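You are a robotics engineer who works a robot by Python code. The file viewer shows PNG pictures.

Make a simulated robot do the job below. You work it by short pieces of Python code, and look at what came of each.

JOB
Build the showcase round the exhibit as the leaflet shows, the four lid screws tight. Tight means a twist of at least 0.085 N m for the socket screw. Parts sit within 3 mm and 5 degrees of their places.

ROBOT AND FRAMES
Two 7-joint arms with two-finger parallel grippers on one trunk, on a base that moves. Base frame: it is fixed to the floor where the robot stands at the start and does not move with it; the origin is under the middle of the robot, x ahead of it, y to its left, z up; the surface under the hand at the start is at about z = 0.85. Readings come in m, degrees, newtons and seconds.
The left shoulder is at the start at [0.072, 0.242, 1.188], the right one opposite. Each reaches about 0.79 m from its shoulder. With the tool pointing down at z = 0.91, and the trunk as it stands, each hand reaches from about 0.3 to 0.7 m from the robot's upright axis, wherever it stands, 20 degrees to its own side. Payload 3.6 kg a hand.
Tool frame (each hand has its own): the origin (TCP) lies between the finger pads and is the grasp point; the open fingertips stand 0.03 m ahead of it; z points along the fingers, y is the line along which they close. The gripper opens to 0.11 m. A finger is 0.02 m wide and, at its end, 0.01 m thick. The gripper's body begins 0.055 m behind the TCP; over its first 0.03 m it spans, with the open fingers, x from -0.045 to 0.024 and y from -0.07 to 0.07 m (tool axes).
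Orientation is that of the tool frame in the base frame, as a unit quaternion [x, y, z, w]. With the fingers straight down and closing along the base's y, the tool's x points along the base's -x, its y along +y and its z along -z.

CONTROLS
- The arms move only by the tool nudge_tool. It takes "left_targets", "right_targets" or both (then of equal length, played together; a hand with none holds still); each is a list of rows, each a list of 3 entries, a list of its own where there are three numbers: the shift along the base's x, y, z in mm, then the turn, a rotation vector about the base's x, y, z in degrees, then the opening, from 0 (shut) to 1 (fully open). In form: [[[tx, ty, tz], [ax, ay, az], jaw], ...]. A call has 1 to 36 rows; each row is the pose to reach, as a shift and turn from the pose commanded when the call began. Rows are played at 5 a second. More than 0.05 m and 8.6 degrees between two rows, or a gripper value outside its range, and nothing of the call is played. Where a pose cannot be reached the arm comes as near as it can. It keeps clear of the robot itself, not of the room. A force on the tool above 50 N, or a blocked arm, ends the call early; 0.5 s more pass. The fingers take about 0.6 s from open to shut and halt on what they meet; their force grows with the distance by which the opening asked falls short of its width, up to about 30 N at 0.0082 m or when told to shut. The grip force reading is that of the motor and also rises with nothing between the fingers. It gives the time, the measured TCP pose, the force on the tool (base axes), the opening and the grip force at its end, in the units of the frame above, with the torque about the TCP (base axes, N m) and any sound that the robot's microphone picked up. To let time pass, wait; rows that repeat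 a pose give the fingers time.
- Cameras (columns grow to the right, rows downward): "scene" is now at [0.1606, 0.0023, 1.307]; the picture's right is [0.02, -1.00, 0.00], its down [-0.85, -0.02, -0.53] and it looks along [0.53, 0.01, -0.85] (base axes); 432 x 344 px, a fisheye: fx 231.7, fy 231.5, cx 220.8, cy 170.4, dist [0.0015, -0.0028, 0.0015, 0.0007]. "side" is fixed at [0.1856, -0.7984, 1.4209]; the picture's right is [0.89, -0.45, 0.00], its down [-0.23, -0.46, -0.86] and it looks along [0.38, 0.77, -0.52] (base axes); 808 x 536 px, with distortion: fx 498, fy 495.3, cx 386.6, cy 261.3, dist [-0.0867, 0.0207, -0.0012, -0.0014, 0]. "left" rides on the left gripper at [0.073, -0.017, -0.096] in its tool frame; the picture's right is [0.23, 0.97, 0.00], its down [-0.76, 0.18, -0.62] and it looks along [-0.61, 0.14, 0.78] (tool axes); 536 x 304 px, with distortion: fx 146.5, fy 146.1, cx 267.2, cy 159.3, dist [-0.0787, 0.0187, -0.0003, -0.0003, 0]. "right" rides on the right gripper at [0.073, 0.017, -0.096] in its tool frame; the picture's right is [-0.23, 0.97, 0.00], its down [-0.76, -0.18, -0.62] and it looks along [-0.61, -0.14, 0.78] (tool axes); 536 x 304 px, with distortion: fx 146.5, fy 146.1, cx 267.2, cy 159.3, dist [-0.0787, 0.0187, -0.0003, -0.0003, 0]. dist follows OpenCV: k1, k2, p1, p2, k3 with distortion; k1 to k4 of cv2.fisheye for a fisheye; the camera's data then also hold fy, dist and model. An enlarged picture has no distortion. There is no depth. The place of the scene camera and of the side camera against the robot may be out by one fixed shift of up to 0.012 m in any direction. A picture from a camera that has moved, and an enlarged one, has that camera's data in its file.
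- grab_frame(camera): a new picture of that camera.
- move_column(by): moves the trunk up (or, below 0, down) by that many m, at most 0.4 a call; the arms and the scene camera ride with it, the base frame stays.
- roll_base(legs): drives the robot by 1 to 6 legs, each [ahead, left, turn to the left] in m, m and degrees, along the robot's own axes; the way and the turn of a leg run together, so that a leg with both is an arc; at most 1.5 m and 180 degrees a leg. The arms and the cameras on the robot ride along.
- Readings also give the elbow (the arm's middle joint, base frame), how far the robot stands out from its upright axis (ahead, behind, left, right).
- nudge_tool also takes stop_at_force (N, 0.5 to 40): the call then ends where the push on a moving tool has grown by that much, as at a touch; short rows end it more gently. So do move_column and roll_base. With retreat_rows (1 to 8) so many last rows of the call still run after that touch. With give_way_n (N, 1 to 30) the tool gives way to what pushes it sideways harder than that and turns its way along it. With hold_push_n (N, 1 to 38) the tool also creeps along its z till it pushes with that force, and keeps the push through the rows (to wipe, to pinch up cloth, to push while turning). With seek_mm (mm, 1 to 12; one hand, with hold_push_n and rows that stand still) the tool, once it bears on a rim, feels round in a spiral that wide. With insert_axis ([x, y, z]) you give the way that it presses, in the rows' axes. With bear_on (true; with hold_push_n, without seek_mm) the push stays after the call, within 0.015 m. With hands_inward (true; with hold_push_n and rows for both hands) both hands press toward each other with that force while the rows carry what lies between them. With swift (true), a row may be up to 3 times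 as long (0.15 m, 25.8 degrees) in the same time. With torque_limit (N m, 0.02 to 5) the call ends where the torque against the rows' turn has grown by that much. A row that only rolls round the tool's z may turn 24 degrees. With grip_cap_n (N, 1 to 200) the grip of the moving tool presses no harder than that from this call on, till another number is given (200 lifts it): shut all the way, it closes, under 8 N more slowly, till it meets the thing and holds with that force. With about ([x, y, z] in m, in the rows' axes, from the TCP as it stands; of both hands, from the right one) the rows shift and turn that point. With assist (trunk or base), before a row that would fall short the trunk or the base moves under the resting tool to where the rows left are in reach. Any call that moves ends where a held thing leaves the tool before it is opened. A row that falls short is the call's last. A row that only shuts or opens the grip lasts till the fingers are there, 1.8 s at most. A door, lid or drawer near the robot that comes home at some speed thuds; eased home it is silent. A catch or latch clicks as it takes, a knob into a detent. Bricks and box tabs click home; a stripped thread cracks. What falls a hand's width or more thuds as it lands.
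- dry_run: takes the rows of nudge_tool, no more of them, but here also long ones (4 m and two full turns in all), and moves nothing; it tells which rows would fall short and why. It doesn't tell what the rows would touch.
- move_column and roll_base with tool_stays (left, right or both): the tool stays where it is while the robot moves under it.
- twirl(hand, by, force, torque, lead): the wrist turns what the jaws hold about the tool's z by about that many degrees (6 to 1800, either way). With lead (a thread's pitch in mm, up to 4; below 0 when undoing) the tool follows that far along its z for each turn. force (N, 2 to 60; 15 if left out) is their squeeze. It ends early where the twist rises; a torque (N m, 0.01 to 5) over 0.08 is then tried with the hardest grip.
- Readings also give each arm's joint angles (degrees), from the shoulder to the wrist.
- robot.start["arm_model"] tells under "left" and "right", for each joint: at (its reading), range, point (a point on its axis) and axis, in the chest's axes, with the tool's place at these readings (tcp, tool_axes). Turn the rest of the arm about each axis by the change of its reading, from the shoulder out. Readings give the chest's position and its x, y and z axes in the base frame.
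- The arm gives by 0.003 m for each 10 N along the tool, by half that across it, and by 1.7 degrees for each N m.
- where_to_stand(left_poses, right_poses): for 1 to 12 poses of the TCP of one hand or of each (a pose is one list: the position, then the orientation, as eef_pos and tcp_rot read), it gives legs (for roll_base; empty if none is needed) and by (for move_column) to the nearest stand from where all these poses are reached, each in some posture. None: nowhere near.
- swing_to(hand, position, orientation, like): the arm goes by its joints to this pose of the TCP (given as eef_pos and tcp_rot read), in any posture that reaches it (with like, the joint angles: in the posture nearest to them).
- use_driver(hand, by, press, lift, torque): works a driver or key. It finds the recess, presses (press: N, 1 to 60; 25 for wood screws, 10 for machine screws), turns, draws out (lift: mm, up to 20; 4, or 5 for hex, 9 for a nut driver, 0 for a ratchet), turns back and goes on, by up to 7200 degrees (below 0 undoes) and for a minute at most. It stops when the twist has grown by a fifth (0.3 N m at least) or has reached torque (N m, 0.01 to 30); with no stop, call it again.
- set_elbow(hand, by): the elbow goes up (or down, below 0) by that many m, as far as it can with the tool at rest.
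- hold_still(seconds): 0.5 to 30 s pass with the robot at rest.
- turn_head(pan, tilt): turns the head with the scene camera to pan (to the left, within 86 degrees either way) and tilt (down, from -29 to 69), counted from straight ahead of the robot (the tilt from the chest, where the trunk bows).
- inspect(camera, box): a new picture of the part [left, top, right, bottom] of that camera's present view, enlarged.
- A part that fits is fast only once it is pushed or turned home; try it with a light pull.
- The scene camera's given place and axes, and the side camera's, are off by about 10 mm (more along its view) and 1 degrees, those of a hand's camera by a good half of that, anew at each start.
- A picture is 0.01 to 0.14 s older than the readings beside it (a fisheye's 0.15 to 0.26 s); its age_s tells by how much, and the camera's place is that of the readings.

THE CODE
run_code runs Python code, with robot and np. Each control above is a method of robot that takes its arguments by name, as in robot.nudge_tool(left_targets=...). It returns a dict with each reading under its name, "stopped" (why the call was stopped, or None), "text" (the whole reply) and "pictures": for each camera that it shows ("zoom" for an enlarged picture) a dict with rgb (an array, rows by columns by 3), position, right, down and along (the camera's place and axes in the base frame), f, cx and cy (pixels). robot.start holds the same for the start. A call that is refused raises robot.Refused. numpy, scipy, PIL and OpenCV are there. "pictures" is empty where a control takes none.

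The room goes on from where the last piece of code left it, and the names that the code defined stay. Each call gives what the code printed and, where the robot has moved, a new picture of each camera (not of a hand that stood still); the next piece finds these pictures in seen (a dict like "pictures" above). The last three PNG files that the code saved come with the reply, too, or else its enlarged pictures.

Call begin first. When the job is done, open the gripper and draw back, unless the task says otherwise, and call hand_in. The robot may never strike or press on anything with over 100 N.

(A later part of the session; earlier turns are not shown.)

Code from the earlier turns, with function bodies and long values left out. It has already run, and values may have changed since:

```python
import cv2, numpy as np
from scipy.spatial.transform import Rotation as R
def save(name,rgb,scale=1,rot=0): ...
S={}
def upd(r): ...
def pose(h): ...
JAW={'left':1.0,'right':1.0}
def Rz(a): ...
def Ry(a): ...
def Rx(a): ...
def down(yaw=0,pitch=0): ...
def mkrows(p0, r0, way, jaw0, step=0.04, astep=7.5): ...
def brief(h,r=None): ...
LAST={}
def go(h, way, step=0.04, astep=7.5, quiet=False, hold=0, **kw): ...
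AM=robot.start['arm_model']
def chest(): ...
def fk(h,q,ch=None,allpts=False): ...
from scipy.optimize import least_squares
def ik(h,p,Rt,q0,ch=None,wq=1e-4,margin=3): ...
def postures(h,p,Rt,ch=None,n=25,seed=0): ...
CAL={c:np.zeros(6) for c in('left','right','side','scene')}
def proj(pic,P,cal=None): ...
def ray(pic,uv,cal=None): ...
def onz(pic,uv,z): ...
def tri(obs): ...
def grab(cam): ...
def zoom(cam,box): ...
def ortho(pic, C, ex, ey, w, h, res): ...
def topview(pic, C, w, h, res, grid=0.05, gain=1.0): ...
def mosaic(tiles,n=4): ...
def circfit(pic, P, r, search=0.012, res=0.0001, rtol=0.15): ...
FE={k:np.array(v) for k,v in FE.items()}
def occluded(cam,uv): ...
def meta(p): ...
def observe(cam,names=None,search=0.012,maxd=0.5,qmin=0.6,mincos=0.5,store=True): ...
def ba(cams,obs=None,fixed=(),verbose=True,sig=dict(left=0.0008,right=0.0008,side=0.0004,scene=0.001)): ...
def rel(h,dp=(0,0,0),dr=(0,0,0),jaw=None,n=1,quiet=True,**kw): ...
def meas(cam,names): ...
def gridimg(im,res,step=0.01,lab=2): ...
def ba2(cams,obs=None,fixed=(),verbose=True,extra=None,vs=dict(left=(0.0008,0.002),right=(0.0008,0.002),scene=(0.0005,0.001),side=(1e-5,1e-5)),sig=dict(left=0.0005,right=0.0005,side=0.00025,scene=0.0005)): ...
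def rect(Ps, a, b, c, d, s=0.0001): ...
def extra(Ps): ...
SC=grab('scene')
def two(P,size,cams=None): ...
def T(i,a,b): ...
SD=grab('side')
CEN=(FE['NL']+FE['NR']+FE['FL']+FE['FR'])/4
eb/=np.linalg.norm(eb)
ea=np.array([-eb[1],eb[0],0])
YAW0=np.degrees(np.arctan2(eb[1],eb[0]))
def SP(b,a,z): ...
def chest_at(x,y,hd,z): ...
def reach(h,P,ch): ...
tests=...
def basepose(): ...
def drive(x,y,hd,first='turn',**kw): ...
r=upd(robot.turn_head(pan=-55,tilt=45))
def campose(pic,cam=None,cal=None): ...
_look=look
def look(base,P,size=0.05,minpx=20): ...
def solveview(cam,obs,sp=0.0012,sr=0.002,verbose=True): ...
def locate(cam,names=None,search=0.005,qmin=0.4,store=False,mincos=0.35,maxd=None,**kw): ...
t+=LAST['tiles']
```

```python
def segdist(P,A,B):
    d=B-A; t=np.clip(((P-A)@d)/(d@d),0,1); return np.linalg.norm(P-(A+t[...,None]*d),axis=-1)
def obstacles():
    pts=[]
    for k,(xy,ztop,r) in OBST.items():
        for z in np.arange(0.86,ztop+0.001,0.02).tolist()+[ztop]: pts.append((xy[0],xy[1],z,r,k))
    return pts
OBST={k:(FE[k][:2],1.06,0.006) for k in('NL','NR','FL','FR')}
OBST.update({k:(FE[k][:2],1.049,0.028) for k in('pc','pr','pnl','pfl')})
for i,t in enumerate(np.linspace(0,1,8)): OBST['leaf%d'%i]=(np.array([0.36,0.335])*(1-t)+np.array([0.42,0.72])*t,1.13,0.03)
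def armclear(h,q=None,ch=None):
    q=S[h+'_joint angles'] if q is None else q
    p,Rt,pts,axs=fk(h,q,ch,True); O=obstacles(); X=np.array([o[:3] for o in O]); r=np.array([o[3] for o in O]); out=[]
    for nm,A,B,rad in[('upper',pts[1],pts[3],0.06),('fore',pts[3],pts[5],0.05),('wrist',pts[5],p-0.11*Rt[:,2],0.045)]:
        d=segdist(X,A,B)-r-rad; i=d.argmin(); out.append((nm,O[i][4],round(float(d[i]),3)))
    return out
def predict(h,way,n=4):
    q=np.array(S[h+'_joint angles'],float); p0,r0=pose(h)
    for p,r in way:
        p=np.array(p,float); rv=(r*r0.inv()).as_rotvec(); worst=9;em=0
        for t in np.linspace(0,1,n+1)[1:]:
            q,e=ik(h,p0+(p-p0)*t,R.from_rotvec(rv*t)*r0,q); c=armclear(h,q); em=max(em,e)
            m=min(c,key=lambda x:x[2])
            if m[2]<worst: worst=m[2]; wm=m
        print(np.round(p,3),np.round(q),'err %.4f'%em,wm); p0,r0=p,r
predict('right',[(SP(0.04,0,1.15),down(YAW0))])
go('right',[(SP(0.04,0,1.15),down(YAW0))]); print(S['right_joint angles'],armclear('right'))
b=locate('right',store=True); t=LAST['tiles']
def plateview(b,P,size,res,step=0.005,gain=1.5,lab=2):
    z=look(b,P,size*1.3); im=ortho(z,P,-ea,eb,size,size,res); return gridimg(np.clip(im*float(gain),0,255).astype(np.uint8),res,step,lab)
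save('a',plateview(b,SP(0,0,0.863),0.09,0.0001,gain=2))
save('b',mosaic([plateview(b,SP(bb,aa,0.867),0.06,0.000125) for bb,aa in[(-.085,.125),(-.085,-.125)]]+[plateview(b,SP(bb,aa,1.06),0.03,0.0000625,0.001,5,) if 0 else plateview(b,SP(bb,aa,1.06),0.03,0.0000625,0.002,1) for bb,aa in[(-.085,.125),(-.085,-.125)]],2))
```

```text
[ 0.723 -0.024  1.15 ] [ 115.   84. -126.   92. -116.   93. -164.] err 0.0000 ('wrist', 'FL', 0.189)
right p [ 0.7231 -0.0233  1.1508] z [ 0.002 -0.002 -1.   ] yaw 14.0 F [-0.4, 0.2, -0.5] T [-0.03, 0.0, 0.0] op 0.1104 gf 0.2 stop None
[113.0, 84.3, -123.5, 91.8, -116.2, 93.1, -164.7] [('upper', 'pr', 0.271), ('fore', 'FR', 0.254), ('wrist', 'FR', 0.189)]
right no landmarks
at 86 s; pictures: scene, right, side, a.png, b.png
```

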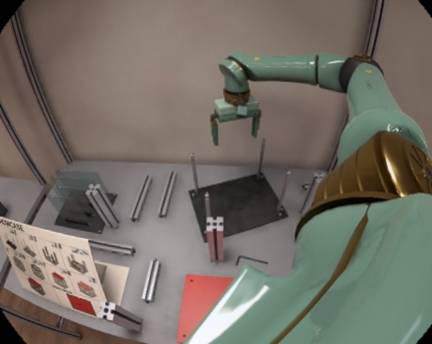

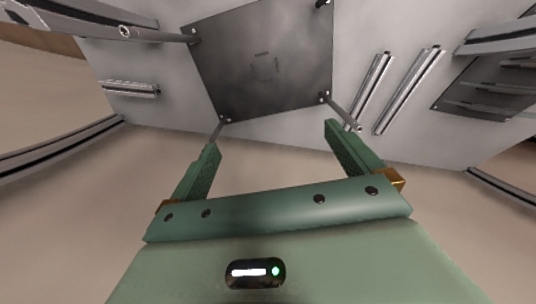

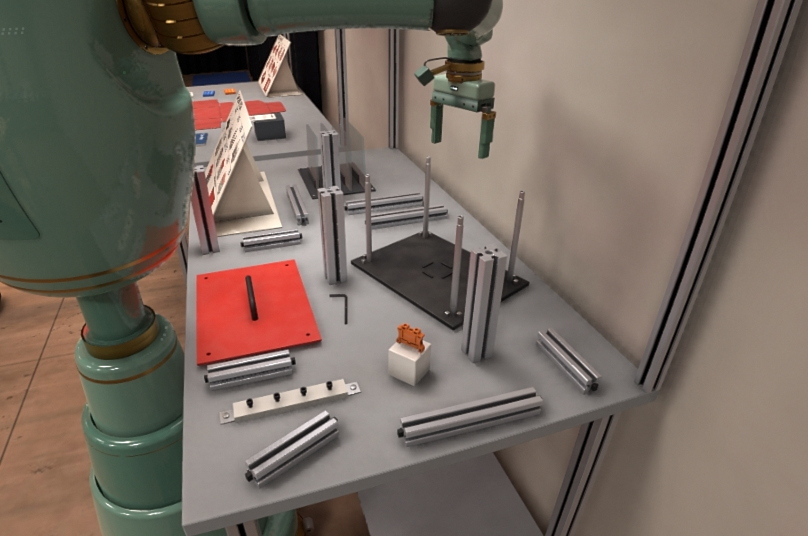

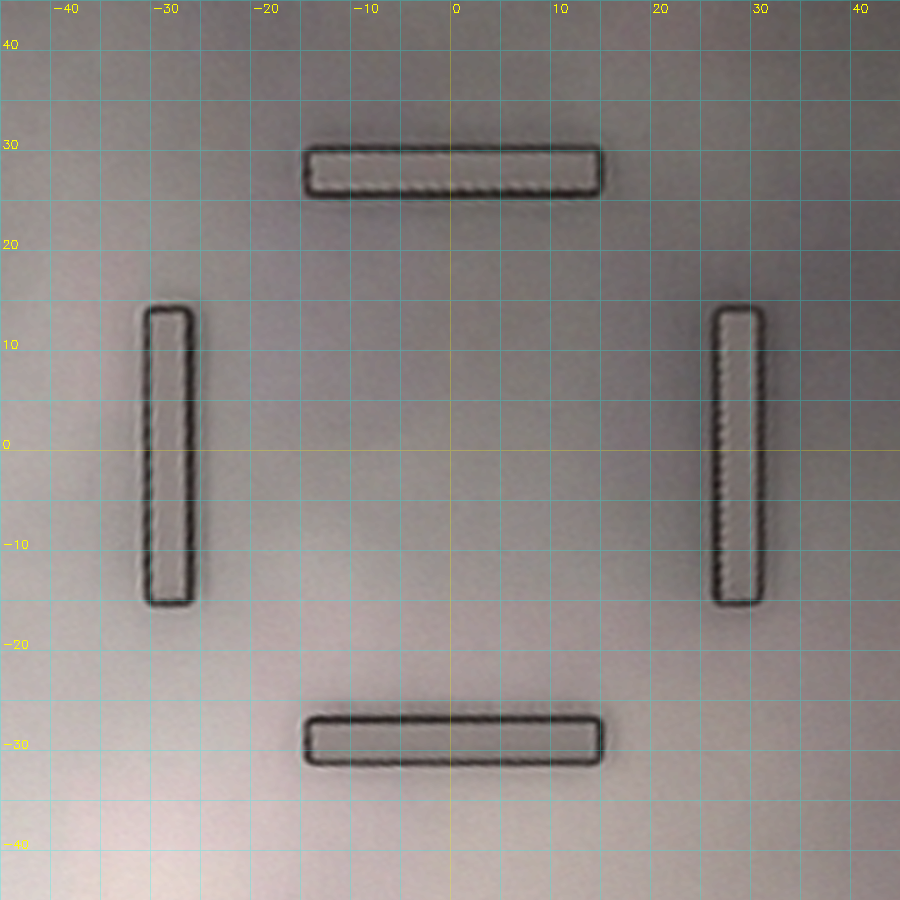

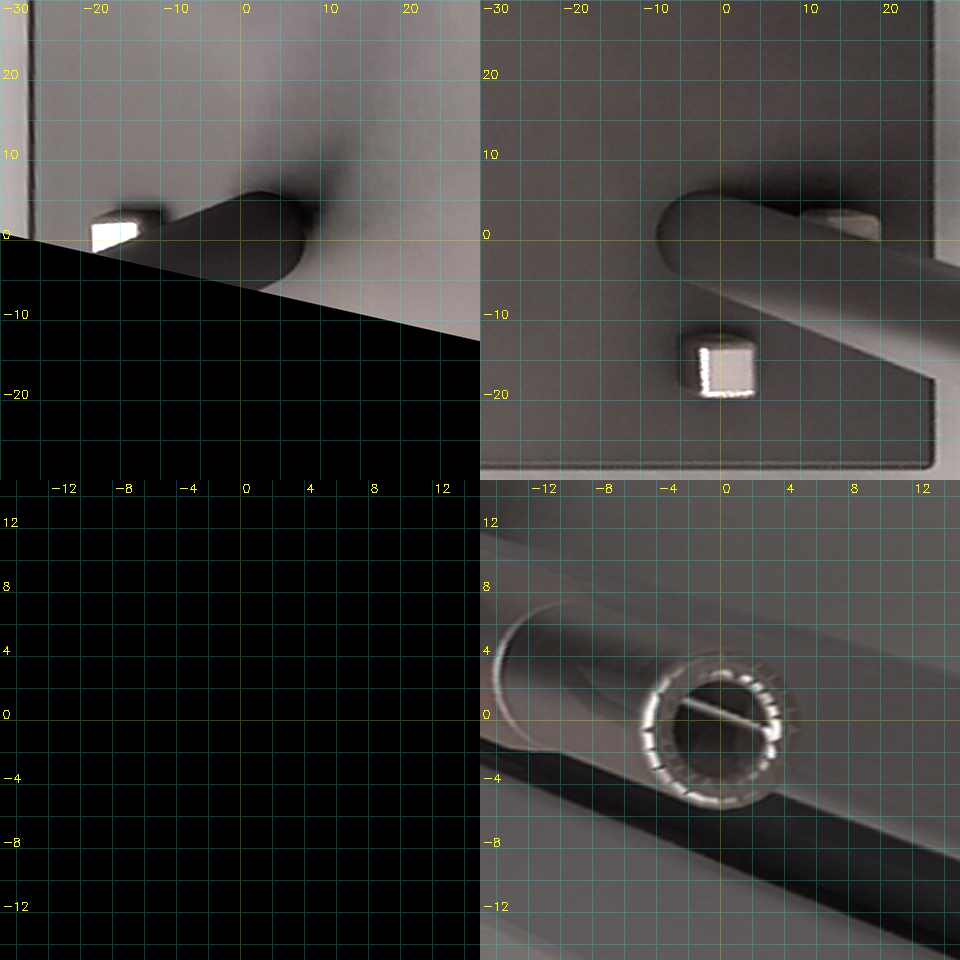

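```python
EX=np.array([0.4883,-0.2669,0.9035]); EXY=-59.6
predict('right',[([EX[0],EX[1],1.15],down(EXY)),([EX[0],EX[1],1.0],down(EXY)),([EX[0],EX[1],0.90],down(EXY))])
go('right',[([EX[0],EX[1],1.15],down(EXY))]); go('right',[([EX[0],EX[1],1.0],down(EXY),0.72)]); print(S['right_joint angles'],armclear('right'))
def view(b,P,yaw,w,h,res,step=0.005,gain=1.0,lab=2,grid=True):
    # level view round P, 'up' in the picture is the direction yaw
    up=Rz(yaw).apply([1,0,0]); rt=Rz(yaw).apply([0,-1,0])
    z=look(b,P,max(w,h)*1.15); im=np.clip(ortho(z,P,rt,up,w,h,res)*float(gain),0,255).astype(np.uint8)
    return gridimg(im,res,step,lab) if grid else im
b=grab('right'); save('a',view(b,EX,EXY,0.08,0.08,0.0001))
```

```text
[ 0.488 -0.267  1.15 ] [ 43. 144. -98. 135. -96.  44. -96.] err 0.0000 ('wrist', 'NR', 0.153)
[ 0.488 -0.267  1.   ] [  53.  117. -123.  121. -128.   29.  -59.] err 0.0000 ('wrist', 'pr', 0.067)
[ 0.488 -0.267  0.9  ] [  60.   94. -144.  105. -161.   15.  -10.] err 0.0025 ('wrist', 'pr', 0.05)
right p [ 0.4879 -0.2668  1.1478] z [ 0.     0.004 -1.   ] yaw -59.9 F [-0.3, -0.9, 0.5] T [0.01, 0.01, 0.0] op 0.1104 gf 0.1 stop None
right p [ 0.4868 -0.2685  1.0005] z [-0.001 -0.002 -1.   ] yaw -59.5 F [0.3, -0.2, 0.7] T [-0.01, -0.01, -0.02] op 0.0789 gf 0.0 stop None
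[78.7, 129.0, -132.6, 121.5, -128.7, 49.1, -82.2] [('upper', 'pc', 0.343), ('fore', 'pr', 0.111), ('wrist', 'pr', 0.066)]
at 90 s; pictures: scene, right, side, a.png
```

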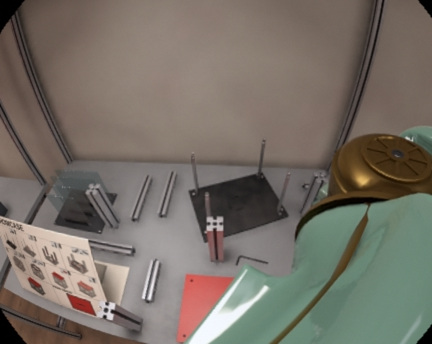

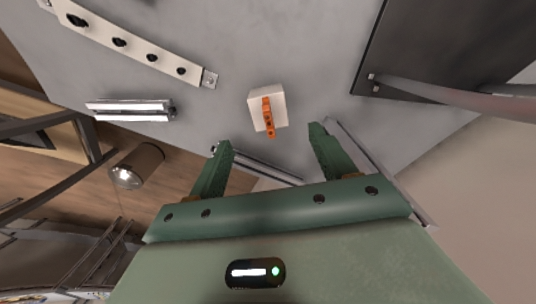

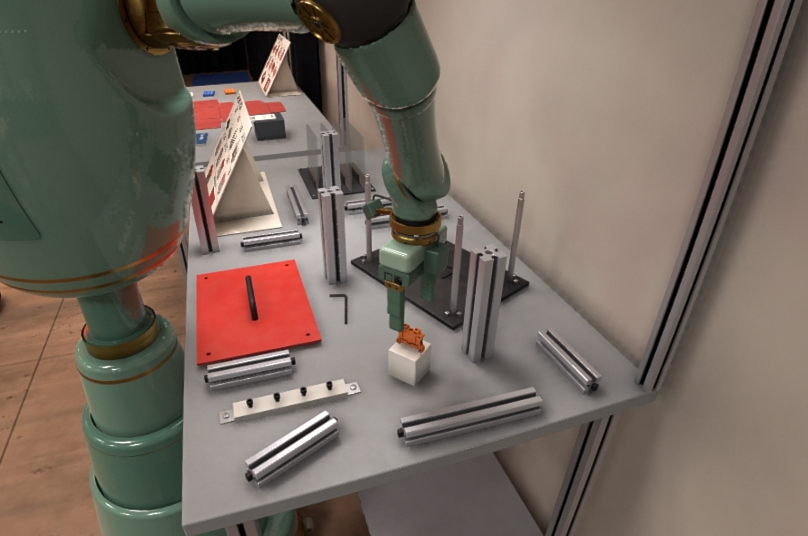

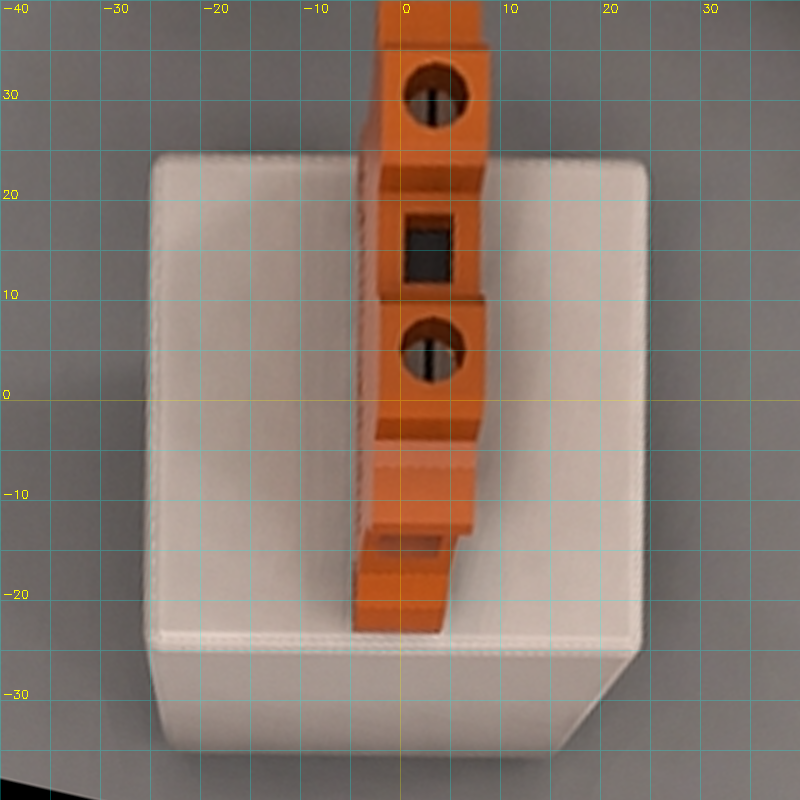

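```python
def settle(h,p,r,n=2,tol=0.0006,atol=0.25):
    for i in range(n):
        p0,r0=pose(h); dp=np.array(p)-p0; dr=np.degrees((r*r0.inv()).as_rotvec())
        if np.linalg.norm(dp)<tol and np.linalg.norm(dr)<atol: break
        rel(h,dp*1000,dr)
def grip(h,j,**kw):
    JAW[h]=j; r=upd(robot.nudge_tool(**{h+'_targets':[[[0,0,0],[0,0,0],float(j)]]*2},**kw)); LAST['r']=r; brief(h); return r
EXY=-60.3; P=np.array([EX[0],EX[1]+0.0003,0.90])
go('right',[(P+[0,0,0.045],down(EXY))],step=0.02); go('right',[(P,down(EXY))],step=0.015,stop_at_force=8); settle('right',P,down(EXY)); brief('right'); print(S['right_joint angles'],armclear('right'))
grip('right',0); print(LAST['r']['text'])
G0=pose('right')
```

```text
right p [ 0.4898 -0.2666  0.9449] z [ 0.001 -0.003 -1.   ] yaw -60.2 F [-0.5, -0.1, -1.5] T [0.0, 0.06, -0.01] op 0.0789 gf 0.0 stop None
right p [ 0.4875 -0.2667  0.9016] z [-0.004  0.005 -1.   ] yaw -60.3 F [-0.2, -0.4, -0.3] T [-0.03, 0.03, 0.01] op 0.0789 gf 0.0 stop None
right p [ 0.4892 -0.2668  0.9018] z [-0.005 -0.004 -1.   ] yaw -60.7 F [0.7, 0.1, -2.0] T [0.0, -0.01, 0.0] op 0.0789 gf 0.1 stop None
[62.6, 94.2, -146.8, 104.5, -162.5, 15.3, -7.2] [('upper', 'pr', 0.261), ('fore', 'pr', 0.053), ('wrist', 'pr', 0.051)]
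right p [ 0.4891 -0.2652  0.9024] z [ 0.001 -0.005 -1.   ] yaw -60.7 F [0.0, -1.0, 2.4] T [0.04, 0.01, 0.02] op 0.0497 gf 30.2 stop None
clock: 96.3
left_eef_pos: [0.0771, 0.6153, 1.3299]
left_tcp_rot: [0.086, 0.996, -0.001, 0.002]
left_wrist_force: [-1.0, 0.0, 0.7]
left_mean force: [0.2, 0.15, -0.07]
left_torque: [-0.04, 0.03, 0.0]
left_opening: 0.1101
left_grasp_force: 0.1
left_joint angles: [120.6, 58.6, -107.5, 93.7, 145.7, -119.0, 13.9]
left_elbow: [-0.191, 0.5088, 1.4778]
right_eef_pos: [0.4891, -0.2652, 0.9024]
right_tcp_rot: [0.505, 0.863, -0.002, 0.002]
right_wrist_force: [0.0, -1.0, 2.4]
right_mean force: [0.02, -0.41, 0.86]
right_torque: [0.04, 0.01, 0.02]
right_opening: 0.0497
right_grasp_force: 30.2
right_joint angles: [63.4, 94.5, -147.5, 104.9, -164.4, 15.9, -6.0]
right_elbow: [0.4959, -0.3053, 1.3772]
right joints allow a turn about the tool's z of: [180.0, -160.0]
trunk travel left (down, up): [-0.508, 0.255]
robot x, y, heading: [0.0645, 0.0399, 50.2]
stands out: [0.516, 0.311, 0.564, 0.614]
chest position: [0.0715, 0.0466, 1.3962]
chest axes: [[0.6385, 0.7692, -0.0251], [-0.7695, 0.6387, 0.0], [0.0161, 0.0193, 0.9997]]
head pan, tilt: [-54.9, 44.9]
at 96 s; pictures: scene, right, side
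```

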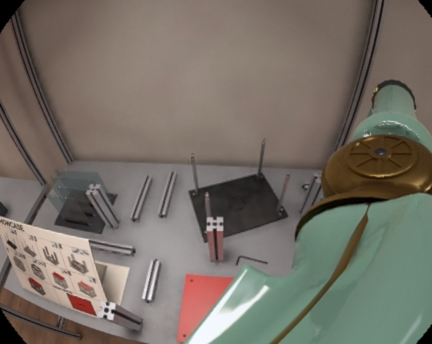

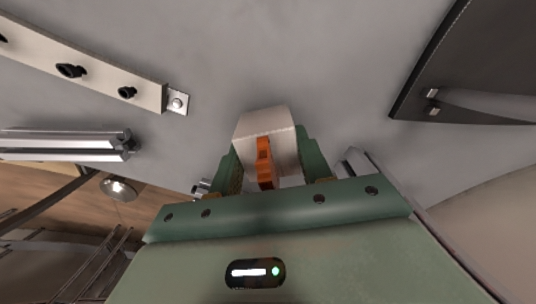

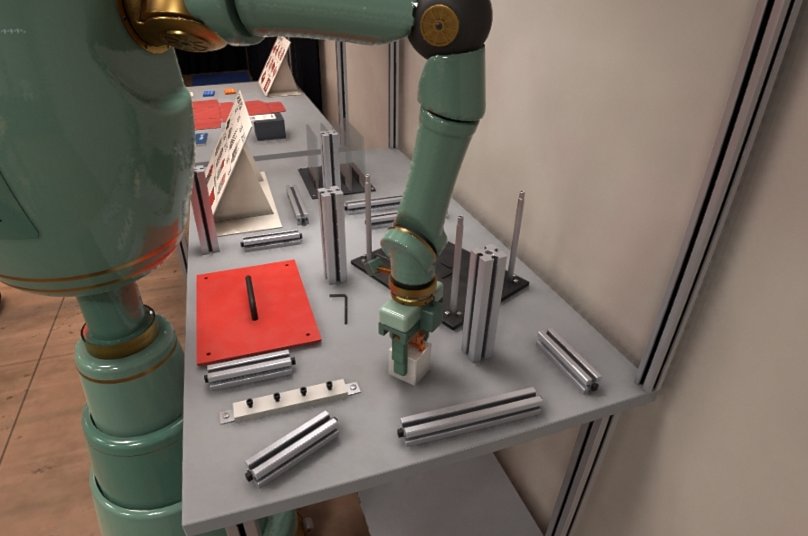

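```python
YL=YAW0-90
predict('right',[([EX[0],EX[1],1.14],down(EXY)),(SP(0,0,1.14),down(YL)),(SP(0,0,0.92),down(YL))])
go('right',[([EX[0],EX[1],0.93],down(EXY)),([EX[0],EX[1],1.14],down(EXY))],step=0.03)
go('right',[(SP(0,0,1.14),down(YL))]); print(armclear('right'))
go('right',[(SP(0,0,1.02),down(YL))],step=0.03); print(armclear('right'))
go('right',[(SP(0,0,0.925),down(YL))],step=0.02); settle('right',SP(0,0,0.925),down(YL)); brief('right'); print(S['right_joint angles'],armclear('right'))
SD=grab('side'); SC=grab('scene'); b=grab('right')
save('a',np.hstack([look(SD,SP(0,0,0.875),0.09)['rgb'][:432],look(SC,SP(0,0,0.875),0.09)['rgb']]))
save('b',mosaic([view(b,SP(0,0,0.863),YL,0.1,0.1,0.0002,gain=1.5),view(b,SP(0,0,0.9265),YL,0.1,0.1,0.0002)]))
```

```text
[ 0.488 -0.267  1.14 ] [  -7.  140.  -87.  135. -126.   -9.  -26.] err 0.0000 ('wrist', 'pr', 0.054)
[ 0.684 -0.033  1.14 ] [ -40.  144.  -32.  100. -161.  -34.   80.] err 0.0265 ('wrist', 'NR', 0.142)
[ 0.684 -0.033  0.92 ] [ -63.  126.  -12.   98. -161.   -2.   54.] err 0.0779 ('wrist', 'NR', 0.059)
right p [ 0.489  -0.2669  1.14  ] z [-0.002  0.001 -1.   ] yaw -60.2 F [0.3, 0.0, -1.3] T [0.04, 0.01, 0.0] op 0.0497 gf 30.3 stop None
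right p [ 0.683  -0.0335  1.1393] z [ 0.002  0.003 -1.   ] yaw -76.2 F [0.2, 0.2, -1.6] T [-0.03, -0.02, 0.01] op 0.0497 gf 29.6 stop None
[('upper', 'pc', 0.343), ('fore', 'NR', 0.252), ('wrist', 'NL', 0.191)]
right p [ 0.6832 -0.0328  1.0199] z [-0.006 -0.001 -1.   ] yaw -76.4 F [-0.1, 0.0, -1.5] T [0.0, 0.0, 0.02] op 0.0497 gf 30.0 stop None
[('upper', 'NR', 0.323), ('fore', 'FR', 0.155), ('wrist', 'FR', 0.114)]
right p [ 0.684  -0.0331  0.9892] z [-0.006 -0.001 -1.   ] yaw -76.4 F [0.3, -0.6, -1.1] T [0.03, 0.0, 0.01] op 0.0497 gf 29.3 stop None
Traceback (most recent call last):
  File "code31", line 7, in <module>
    go('right',[(SP(0,0,0.925),down(YL))],step=0.02); settle('right',SP(0,0,0.925),down(YL)); brief('right'); print(S['right_joint angles'],armclear('right'))
                                                      ~~~~~~^^^^^^^^^^^^^^^^^^^^^^^^^^^^^^^^
  File "code30", line 6, in settle
    rel(h,dp*1000,dr)
    ~~~^^^^^^^^^^^^^^
  File "code17", line 5, in rel
    r=upd(robot.nudge_tool(**{h+'_targets':rows},**kw)); LAST['r']=r
          ~~~~~~~~~~~~~~~~^^^^^^^^^^^^^^^^^^^^^^^^^^^^
Refused: row 1 steps farther than a row can; nothing moved
at 104 s; pictures: scene, right, side
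```

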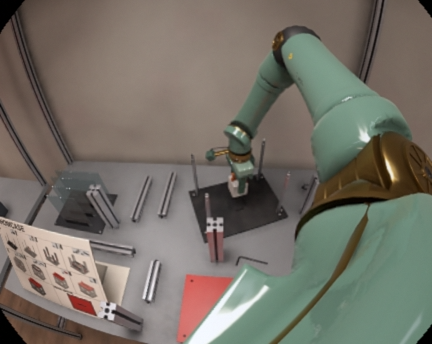

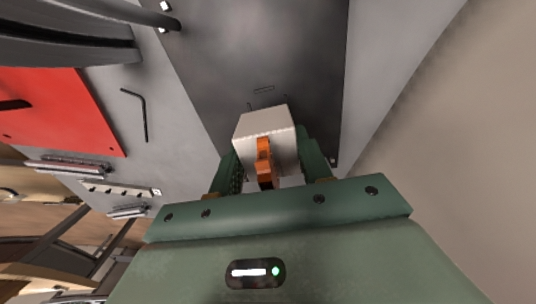

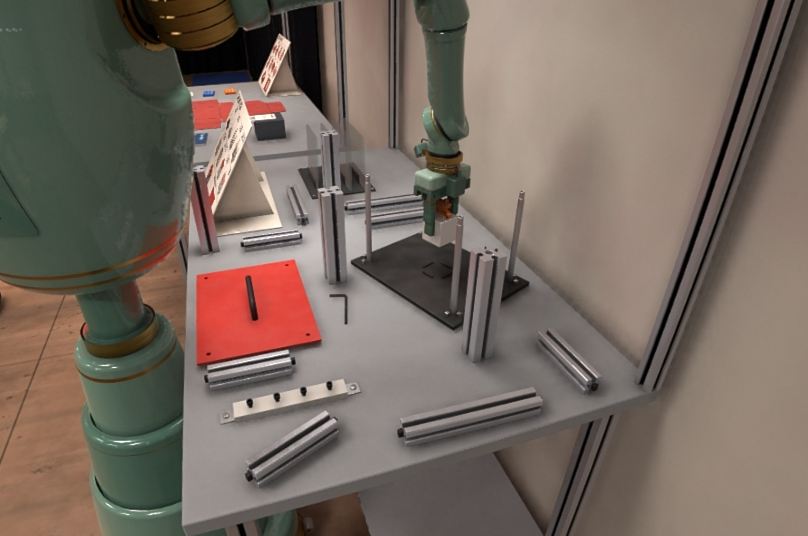

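```python
print(LAST['r']['text'])
```

```text
clock: 103.8
left_eef_pos: [0.0775, 0.6148, 1.3295]
left_tcp_rot: [0.086, 0.996, -0.001, 0.002]
left_wrist_force: [0.4, -0.7, 0.3]
left_torque: [0.0, -0.01, -0.01]
left_opening: 0.1101
left_grasp_force: 0.0
left_joint angles: [120.1, 58.7, -107.5, 93.8, 145.2, -118.5, 13.6]
left_elbow: [-0.1897, 0.5042, 1.4818]
right_eef_pos: [0.684, -0.0331, 0.9892]
right_tcp_rot: [0.618, 0.786, -0.002, -0.002]
right_wrist_force: [0.3, -0.6, -1.1]
right_torque: [0.03, 0.0, 0.01]
right_opening: 0.0497
right_grasp_force: 29.3
right_joint angles: [-67.7, 125.7, 1.5, 87.9, -59.2, 27.2, -62.5]
right_elbow: [0.5791, -0.1125, 1.4377]
right hand out of reach, approached as far as the arm can: row 2 (row 2: joint 1 at its end (1 is at the shoulder); short by 0.006 m and 0.0 degrees)
right joints allow a turn about the tool's z of: [230.0, -110.0]
trunk travel left (down, up): [-0.508, 0.255]
robot x, y, heading: [0.0645, 0.0399, 50.2]
stands out: [0.516, 0.311, 0.565, 0.582]
chest position: [0.0716, 0.0465, 1.399]
chest axes: [[0.6384, 0.7693, -0.0243], [-0.7695, 0.6386, 0.0001], [0.0156, 0.0187, 0.9997]]
head pan, tilt: [-54.9, 44.9]
at 104 s; pictures: none, as the robot has not moved
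```

```python
go('right',[(SP(0,0,1.12),down(YL)),(SP(-0.03,0,1.25),down(YL))],step=0.03); print(S['right_joint angles'],S['right_elbow'])
for o in postures('right',SP(-0.03,0,1.25),down(YL),n=30): print(o)
```

```text
right p [ 0.6552 -0.0402  1.2487] z [ 0.003 -0.005 -1.   ] yaw -76.2 F [0.7, 0.7, -2.2] T [0.0, 0.04, 0.01] op 0.0497 gf 30.4 stop None
[-4.2, 134.3, -25.1, 110.7, -66.6, 61.3, -71.5] [0.4777, -0.2053, 1.6008]
(np.float64(33.54068466837697), array([  47.,   97.,  -41.,  110., -121.,  113.,  -75.]), array([ 0.51, -0.29,  1.42]))
(np.float64(33.5389953428067), array([  27.,  103.,  -26.,  110., -112.,  104.,  -71.]), array([ 0.51, -0.29,  1.45]))
(np.float64(27.793143925674016), array([  7., 119., -21., 110., -89.,  80., -67.]), array([ 0.49, -0.26,  1.54]))
(np.float64(26.749573841235446), array([ -36.,   84.,   50.,  110., -137.,  130.,  -84.]), array([ 0.52, -0.29,  1.37]))
(np.float64(21.906589608169785), array([ 133.,   -1.,  120.,  110., -110.,  -64.,   59.]), array([0.44, 0.08, 1.59]))
(np.float64(21.04155623995348), array([  2., 126., -22., 110., -79.,  72., -68.]), array([ 0.49, -0.24,  1.57]))
(np.float64(16.407018171719365), array([ -50.,   85.,   62.,  110., -134.,  127.,  -82.]), array([ 0.52, -0.29,  1.38]))
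(np.float64(16.343634650404923), array([ 80.,  -7.,  71., 110.,  39., 143., 149.]), array([0.46, 0.15, 1.34]))
(np.float64(14.525036304452712), array([  87.,   -8.,   77.,  110.,  -43., -130.,   72.]), array([0.46, 0.16, 1.37]))
(np.float64(13.063779493347484), array([  97.,  -10.,   86.,  110.,  -59., -113.,   63.]), array([0.45, 0.16, 1.42]))
(np.float64(10.257559647241294), array([ 10., 115., -21., 110., 135., -85., 162.]), array([ 0.5 , -0.27,  1.52]))
(np.float64(9.415066813935965), array([ 128.,   -4.,  115.,  110.,   39.,   71., -163.]), array([0.44, 0.1 , 1.57]))
(np.float64(9.414435625608888), array([ -57.,   85.,   69.,  110., -133.,  126.,  -82.]), array([ 0.52, -0.29,  1.38]))
(np.float64(6.924939879588237), array([ 126.,   -5.,  113.,  110.,   41.,   74., -165.]), array([0.44, 0.11, 1.56]))
(np.float64(6.355220951339589), array([ -8., 141., -28., 110., 154., -55., 132.]), array([ 0.47, -0.18,  1.62]))
(np.float64(5.7433968916103595), array([ -19.,   82.,   36.,  110.,  139., -136., -166.]), array([ 0.52, -0.28,  1.36]))
(np.float64(4.362416908186731), array([ 75.,  -4.,  66., 110.,  29., 160., 136.]), array([0.47, 0.14, 1.31]))
(np.float64(3.0958578299920987), array([ 18., 108., -22., 110., 134., -96., 169.]), array([ 0.5 , -0.28,  1.48]))
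(np.float64(3.0324288561727712), array([ 161.,   24.,  144.,  110.,  -21.,   46., -100.]), array([ 0.46, -0.09,  1.65]))
(np.float64(3.000442566416808), array([ 122.,   -6.,  110.,  110.,   43.,   79., -169.]), array([0.44, 0.12, 1.54]))
at 106 s; pictures: scene, right, side
```

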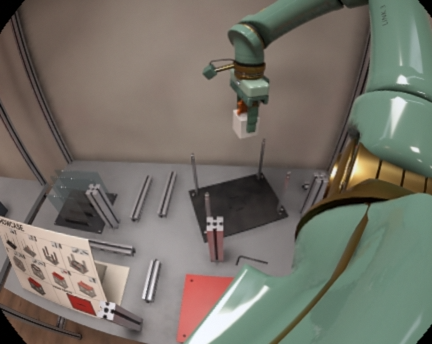

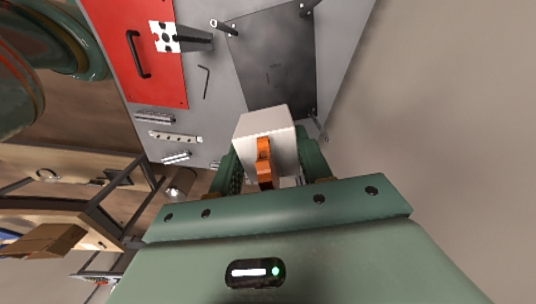

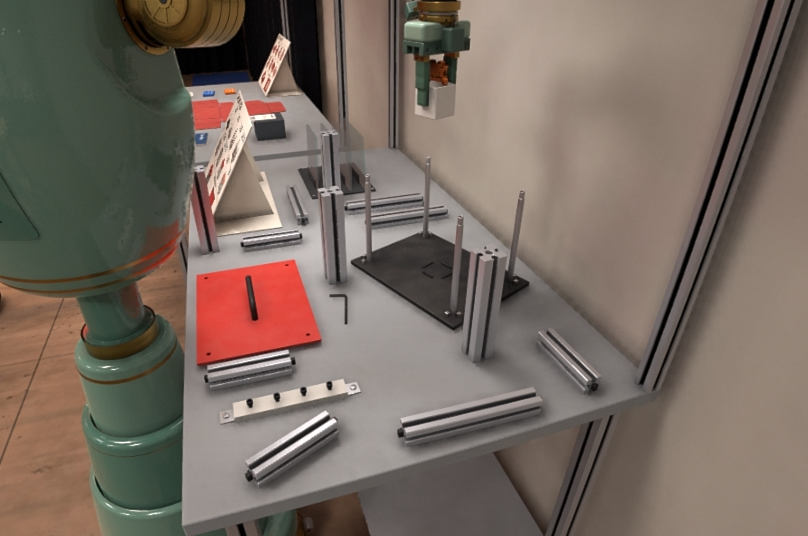

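```python
def jpath(h,q1,n=12):
    q0=np.array(S[h+'_joint angles'],float)
    for t in np.linspace(0,1,n):
        p,Rt,pts,_=fk(h,q0+(q1-q0)*t,allpts=True); print(np.round(p,2),'z',np.round(Rt[:,2],2),'elbow',np.round(pts[3],2))
def swing(h,p,r,like):
    res=upd(robot.swing_to(hand=h,position=[float(x) for x in p],orientation=[float(x) for x in r.as_quat()],like=[float(x) for x in like])); LAST['r']=res; brief(h); print(S[h+'_joint angles'],S[h+'_elbow']); return res
upd(robot.set_elbow(hand='right',by=-0.17)); print(S['right_joint angles'],S['right_elbow'])
Pt=np.array([0.62,0.12,1.25]); q1,e=ik('right',Pt,down(YL),np.array([110,60,-110,108,-106,103,-50.])); print(np.round(q1),e); jpath('right',q1)
```

```text
[38.5, 98.8, -34.2, 110.6, -118.3, 110.3, -73.6] [0.511, -0.2907, 1.432]
[ 117.   67. -114.  105. -114.  107.  -52.] 1.0929603072999219e-08
[ 0.65 -0.04  1.25] z [ 0. -0. -1.] elbow [ 0.51 -0.29  1.43]
[ 0.65 -0.03  1.24] z [-0.03  0.03 -1.  ] elbow [ 0.51 -0.29  1.42]
[ 0.64 -0.01  1.23] z [-0.07  0.06 -1.  ] elbow [ 0.52 -0.28  1.4 ]
[0.64 0.01 1.22] z [-0.1   0.09 -0.99] elbow [ 0.53 -0.27  1.39]
[0.63 0.02 1.21] z [-0.12  0.1  -0.99] elbow [ 0.54 -0.26  1.39]
[0.63 0.04 1.21] z [-0.13  0.1  -0.99] elbow [ 0.54 -0.24  1.38]
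[0.62 0.06 1.21] z [-0.14  0.1  -0.99] elbow [ 0.55 -0.23  1.39]
[0.62 0.08 1.22] z [-0.13  0.09 -0.99] elbow [ 0.56 -0.21  1.39]
[0.62 0.09 1.22] z [-0.12  0.07 -0.99] elbow [ 0.56 -0.2   1.4 ]
[0.62 0.11 1.23] z [-0.09  0.05 -0.99] elbow [ 0.57 -0.19  1.41]
[0.62 0.11 1.24] z [-0.05  0.03 -1.  ] elbow [ 0.57 -0.18  1.43]
[0.62 0.12 1.25] z [ 0.  0. -1.] elbow [ 0.57 -0.17  1.45]
at 108 s; pictures: scene, side
```

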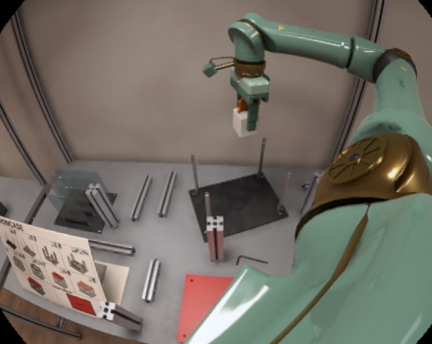

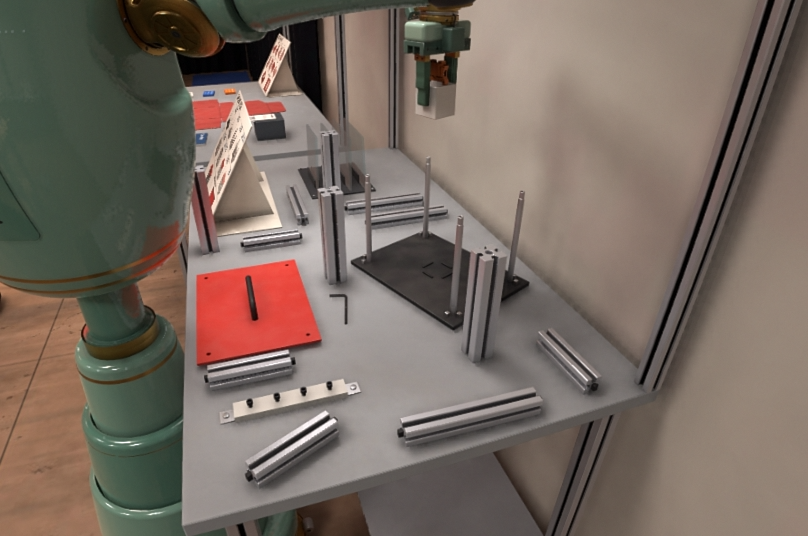

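```python
swing('right',Pt,down(YL),q1)
go('right',[(SP(0.0,0.08,1.14),down(YL)),(SP(0,0,1.13),down(YL))]); print(S['right_joint angles'],armclear('right'))
go('right',[(SP(0,0,1.02),down(YL))],step=0.03); print(S['right_joint angles'],armclear('right'))
def settle(h,p,r,n=2,tol=0.0006,atol=0.25):
    for i in range(n):
        p0,r0=pose(h); dp=np.array(p)-p0; dr=np.degrees((r*r0.inv()).as_rotvec())
        if np.linalg.norm(dp)>0.008: raise Exception('far off aim: '+LAST['r']['text'])
        if np.linalg.norm(dp)<tol and np.linalg.norm(dr)<atol: break
        rel(h,dp*1000,dr)
go('right',[(SP(0,0,0.925),down(YL))],step=0.02); settle('right',SP(0,0,0.925),down(YL)); brief('right'); print(S['right_joint angles'],armclear('right'))
SD=grab('side'); SC=grab('scene'); b=grab('right')
save('a',np.hstack([look(SD,SP(0,0,0.875),0.09)['rgb'][:432],look(SC,SP(0,0,0.875),0.09)['rgb']]))
save('b',mosaic([view(b,SP(0,0,0.863),YL,0.1,0.1,0.0002,gain=1.5),view(b,SP(0,0,0.9265),YL,0.1,0.1,0.0002)]))
```

```text
right p [0.6198 0.1204 1.2497] z [-0.002  0.001 -1.   ] yaw -76.2 F [0.2, 0.0, -0.3] T [-0.03, 0.0, -0.02] op 0.0497 gf 30.5 stop None
[116.2, 67.6, -112.0, 105.2, -115.2, 107.4, -52.1] [0.5697, -0.1636, 1.4426]
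right p [ 0.685  -0.0325  1.1297] z [-0.002  0.001 -1.   ] yaw -76.2 F [0.0, 0.0, -2.0] T [0.0, -0.01, -0.03] op 0.0497 gf 29.7 stop None
[103.6, 89.9, -115.2, 101.8, -120.1, 92.0, -68.8] [('upper', 'pr', 0.259), ('fore', 'NR', 0.233), ('wrist', 'FR', 0.183)]
right p [ 0.6826 -0.0327  1.0208] z [ 0.  0. -1.] yaw -76.6 F [1.2, 0.4, 0.1] T [-0.03, 0.01, 0.01] op 0.0497 gf 29.7 stop None
[89.9, 80.9, -123.7, 93.1, -109.9, 64.2, -57.5] [('upper', 'pr', 0.248), ('fore', 'NR', 0.153), ('wrist', 'NR', 0.114)]
right p [ 0.6849 -0.035   0.9256] z [ 0.003 -0.002 -1.   ] yaw -76.2 F [-0.1, 0.5, -1.6] T [0.03, -0.02, -0.01] op 0.0497 gf 30.2 stop None
right p [ 0.685  -0.0332  0.9246] z [-0.006  0.005 -1.   ] yaw -76.2 F [-0.9, -0.8, -1.0] T [0.01, 0.01, 0.02] op 0.0497 gf 29.8 stop None
[72.2, 68.9, -122.4, 77.6, -96.8, 45.7, -57.2] [('upper', 'NR', 0.217), ('fore', 'NR', 0.095), ('wrist', 'FR', 0.098)]
at 116 s; pictures: scene, right, side, a.png, b.png
```

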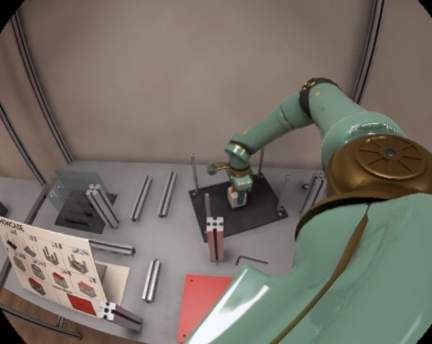

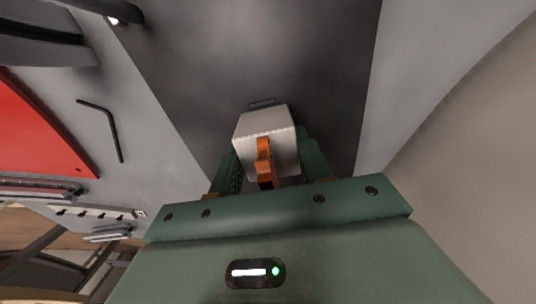

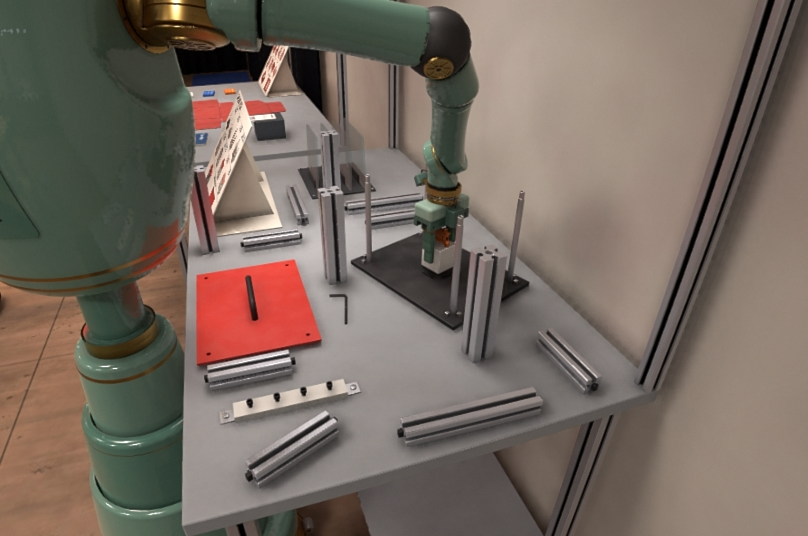

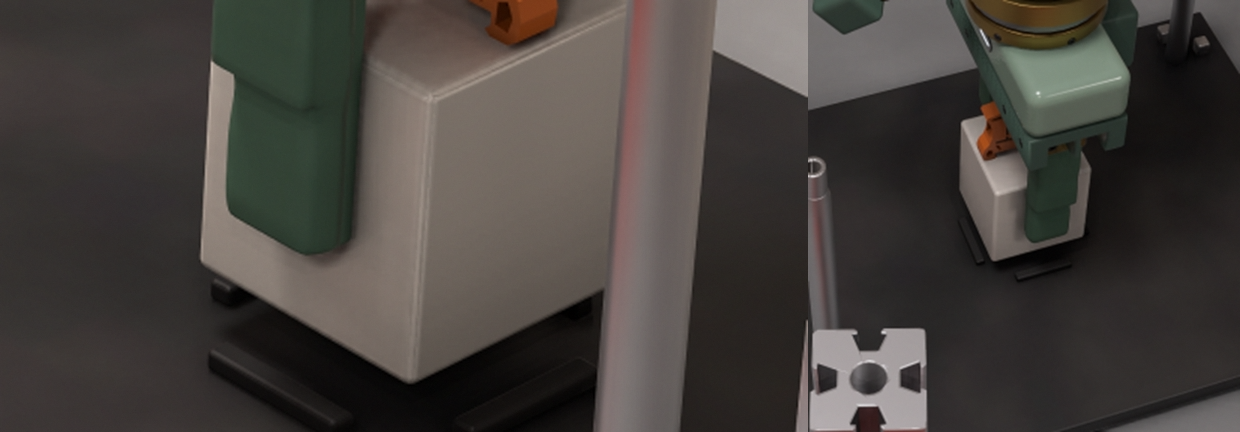

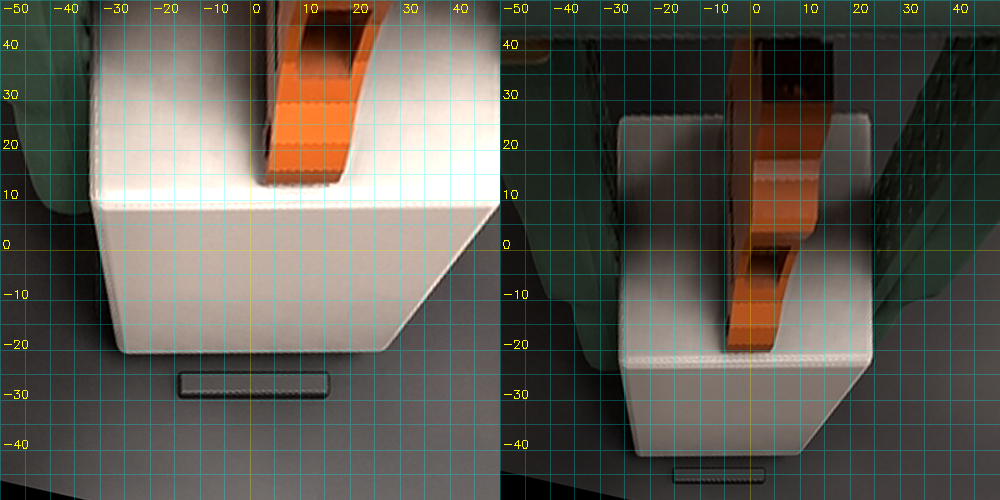

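```python
rel('right',-1.4*eb+np.array([0,0,-5]),quiet=False)
b=grab('right'); save('b',mosaic([view(b,SP(0,0,0.865),YL,0.08,0.08,0.00015,gain=1.5)]))
r=rel('right',(0,0,-11),n=8,stop_at_force=4,quiet=False); print(r['text'])
SD=grab('side'); SC=grab('scene'); b=grab('right')
save('a',np.hstack([look(SD,SP(0,0,0.865),0.09)['rgb'][100:532],look(SC,SP(0,0,0.875),0.09)['rgb']]))
```

```text
right p [ 0.6834 -0.0346  0.9197] z [-0.006  0.005 -1.   ] yaw -76.2 F [0.0, 0.1, -0.9] T [0.01, -0.02, 0.0] op 0.0497 gf 30.1 stop None
right p [ 0.6842 -0.0333  0.9137] z [-0.006  0.005 -1.   ] yaw -76.2 F [-0.1, -0.9, -0.9] T [0.01, 0.01, -0.01] op 0.0497 gf 29.8 stop stopped in row 7 (right hand): the force on the tool changed by as much as was asked; the commanded pose now lies on the row's line, as far along as the tool got
clock: 118.5
left_eef_pos: [0.0777, 0.6149, 1.3295]
left_tcp_rot: [0.086, 0.996, -0.001, 0.002]
left_wrist_force: [-0.4, -0.3, -0.6]
left_torque: [0.0, 0.0, 0.0]
left_opening: 0.1101
left_grasp_force: 0.1
left_joint angles: [121.2, 58.5, -108.4, 93.7, 145.7, -118.4, 13.5]
left_elbow: [-0.1917, 0.5037, 1.4794]
right_eef_pos: [0.6842, -0.0333, 0.9137]
right_tcp_rot: [0.617, 0.787, 0.0, -0.004]
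right_wrist_force: [-0.1, -0.9, -0.9]
right_torque: [0.01, 0.01, -0.01]
right_opening: 0.0497
right_grasp_force: 29.8
right_joint angles: [70.1, 67.4, -121.9, 75.6, -95.4, 44.0, -57.4]
right_elbow: [0.5656, -0.1729, 1.3281]
right joints allow a turn about the tool's z of: [230.0, -110.0]
trunk travel left (down, up): [-0.509, 0.254]
robot x, y, heading: [0.0645, 0.0399, 50.2]
stands out: [0.516, 0.311, 0.564, 0.594]
chest position: [0.0718, 0.0472, 1.3948]
chest axes: [[0.6385, 0.7692, -0.0253], [-0.7695, 0.6387, 0.0002], [0.0163, 0.0193, 0.9997]]
head pan, tilt: [-54.9, 44.9]
stopped in row 7 (right hand): the force on the tool changed by as much as was asked; the commanded pose now lies on the row's line, as far along as the tool got
at 119 s; pictures: scene, right, side, b.png, a.png
```

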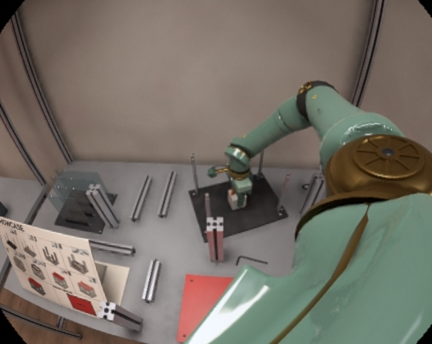

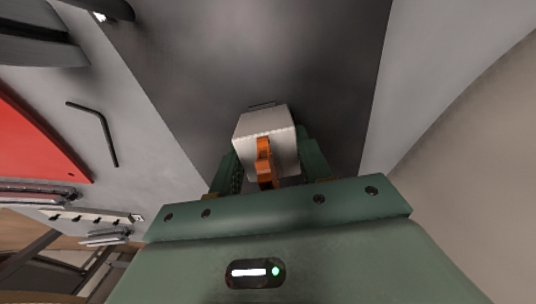

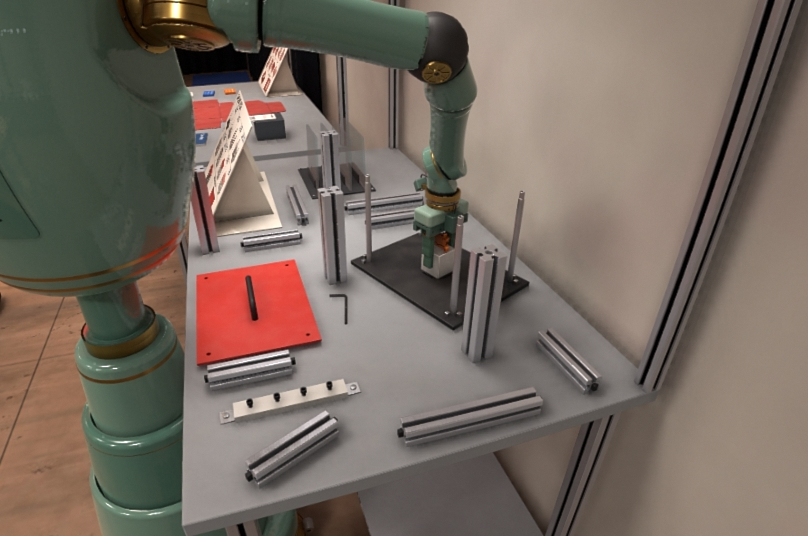

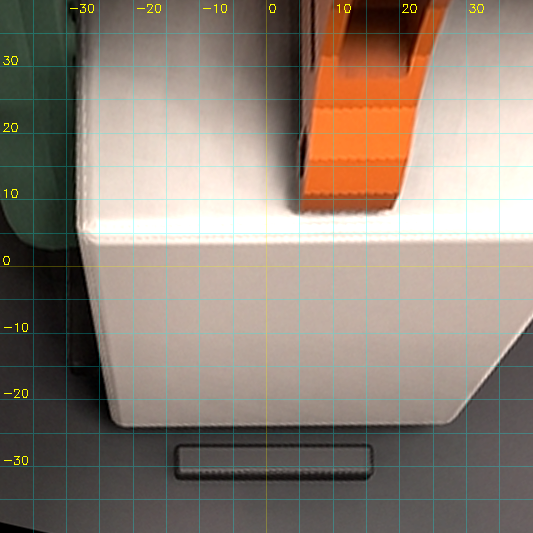

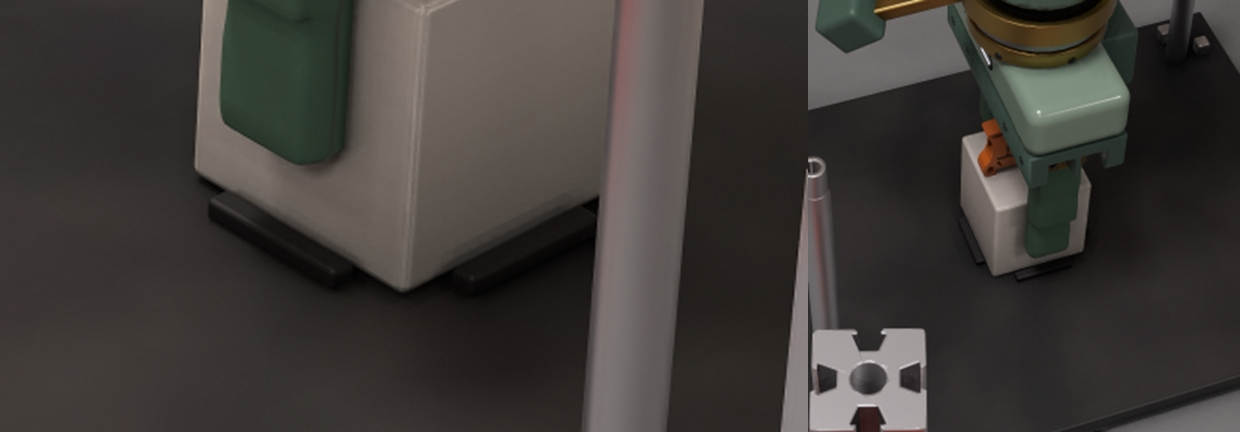

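```python
rel('right',(0,0,-0.7)); grip('right',0.7)
go('right',[(SP(0,0,1.0),down(YL)),(SP(0.0,0.03,1.15),down(YL))],step=0.03); print(S['right_joint angles'])
b=grab('right'); SD=grab('side')
save('a',mosaic([view(b,SP(0,0,0.865),YL,0.08,0.08,0.00015,gain=1.5),view(b,SP(0,0,0.916),YL,0.08,0.08,0.00015)])); save('b',look(SD,SP(0,0,0.885),0.12)['rgb'])
```

```text
right p [ 0.6835 -0.0343  0.9128] z [-0.003  0.005 -1.   ] yaw -76.0 F [-1.1, -0.2, 0.2] T [0.01, -0.05, 0.0] op 0.0766 gf 0.1 stop None
right p [ 0.6774 -0.0024  1.1506] z [-0.004 -0.002 -1.   ] yaw -76.5 F [-0.1, -0.1, -0.5] T [0.0, 0.02, 0.03] op 0.0766 gf 0.0 stop None
[100.6, 86.1, -109.6, 102.8, -120.5, 95.7, -65.3]
at 122 s; pictures: scene, right, side, a.png, b.png
```

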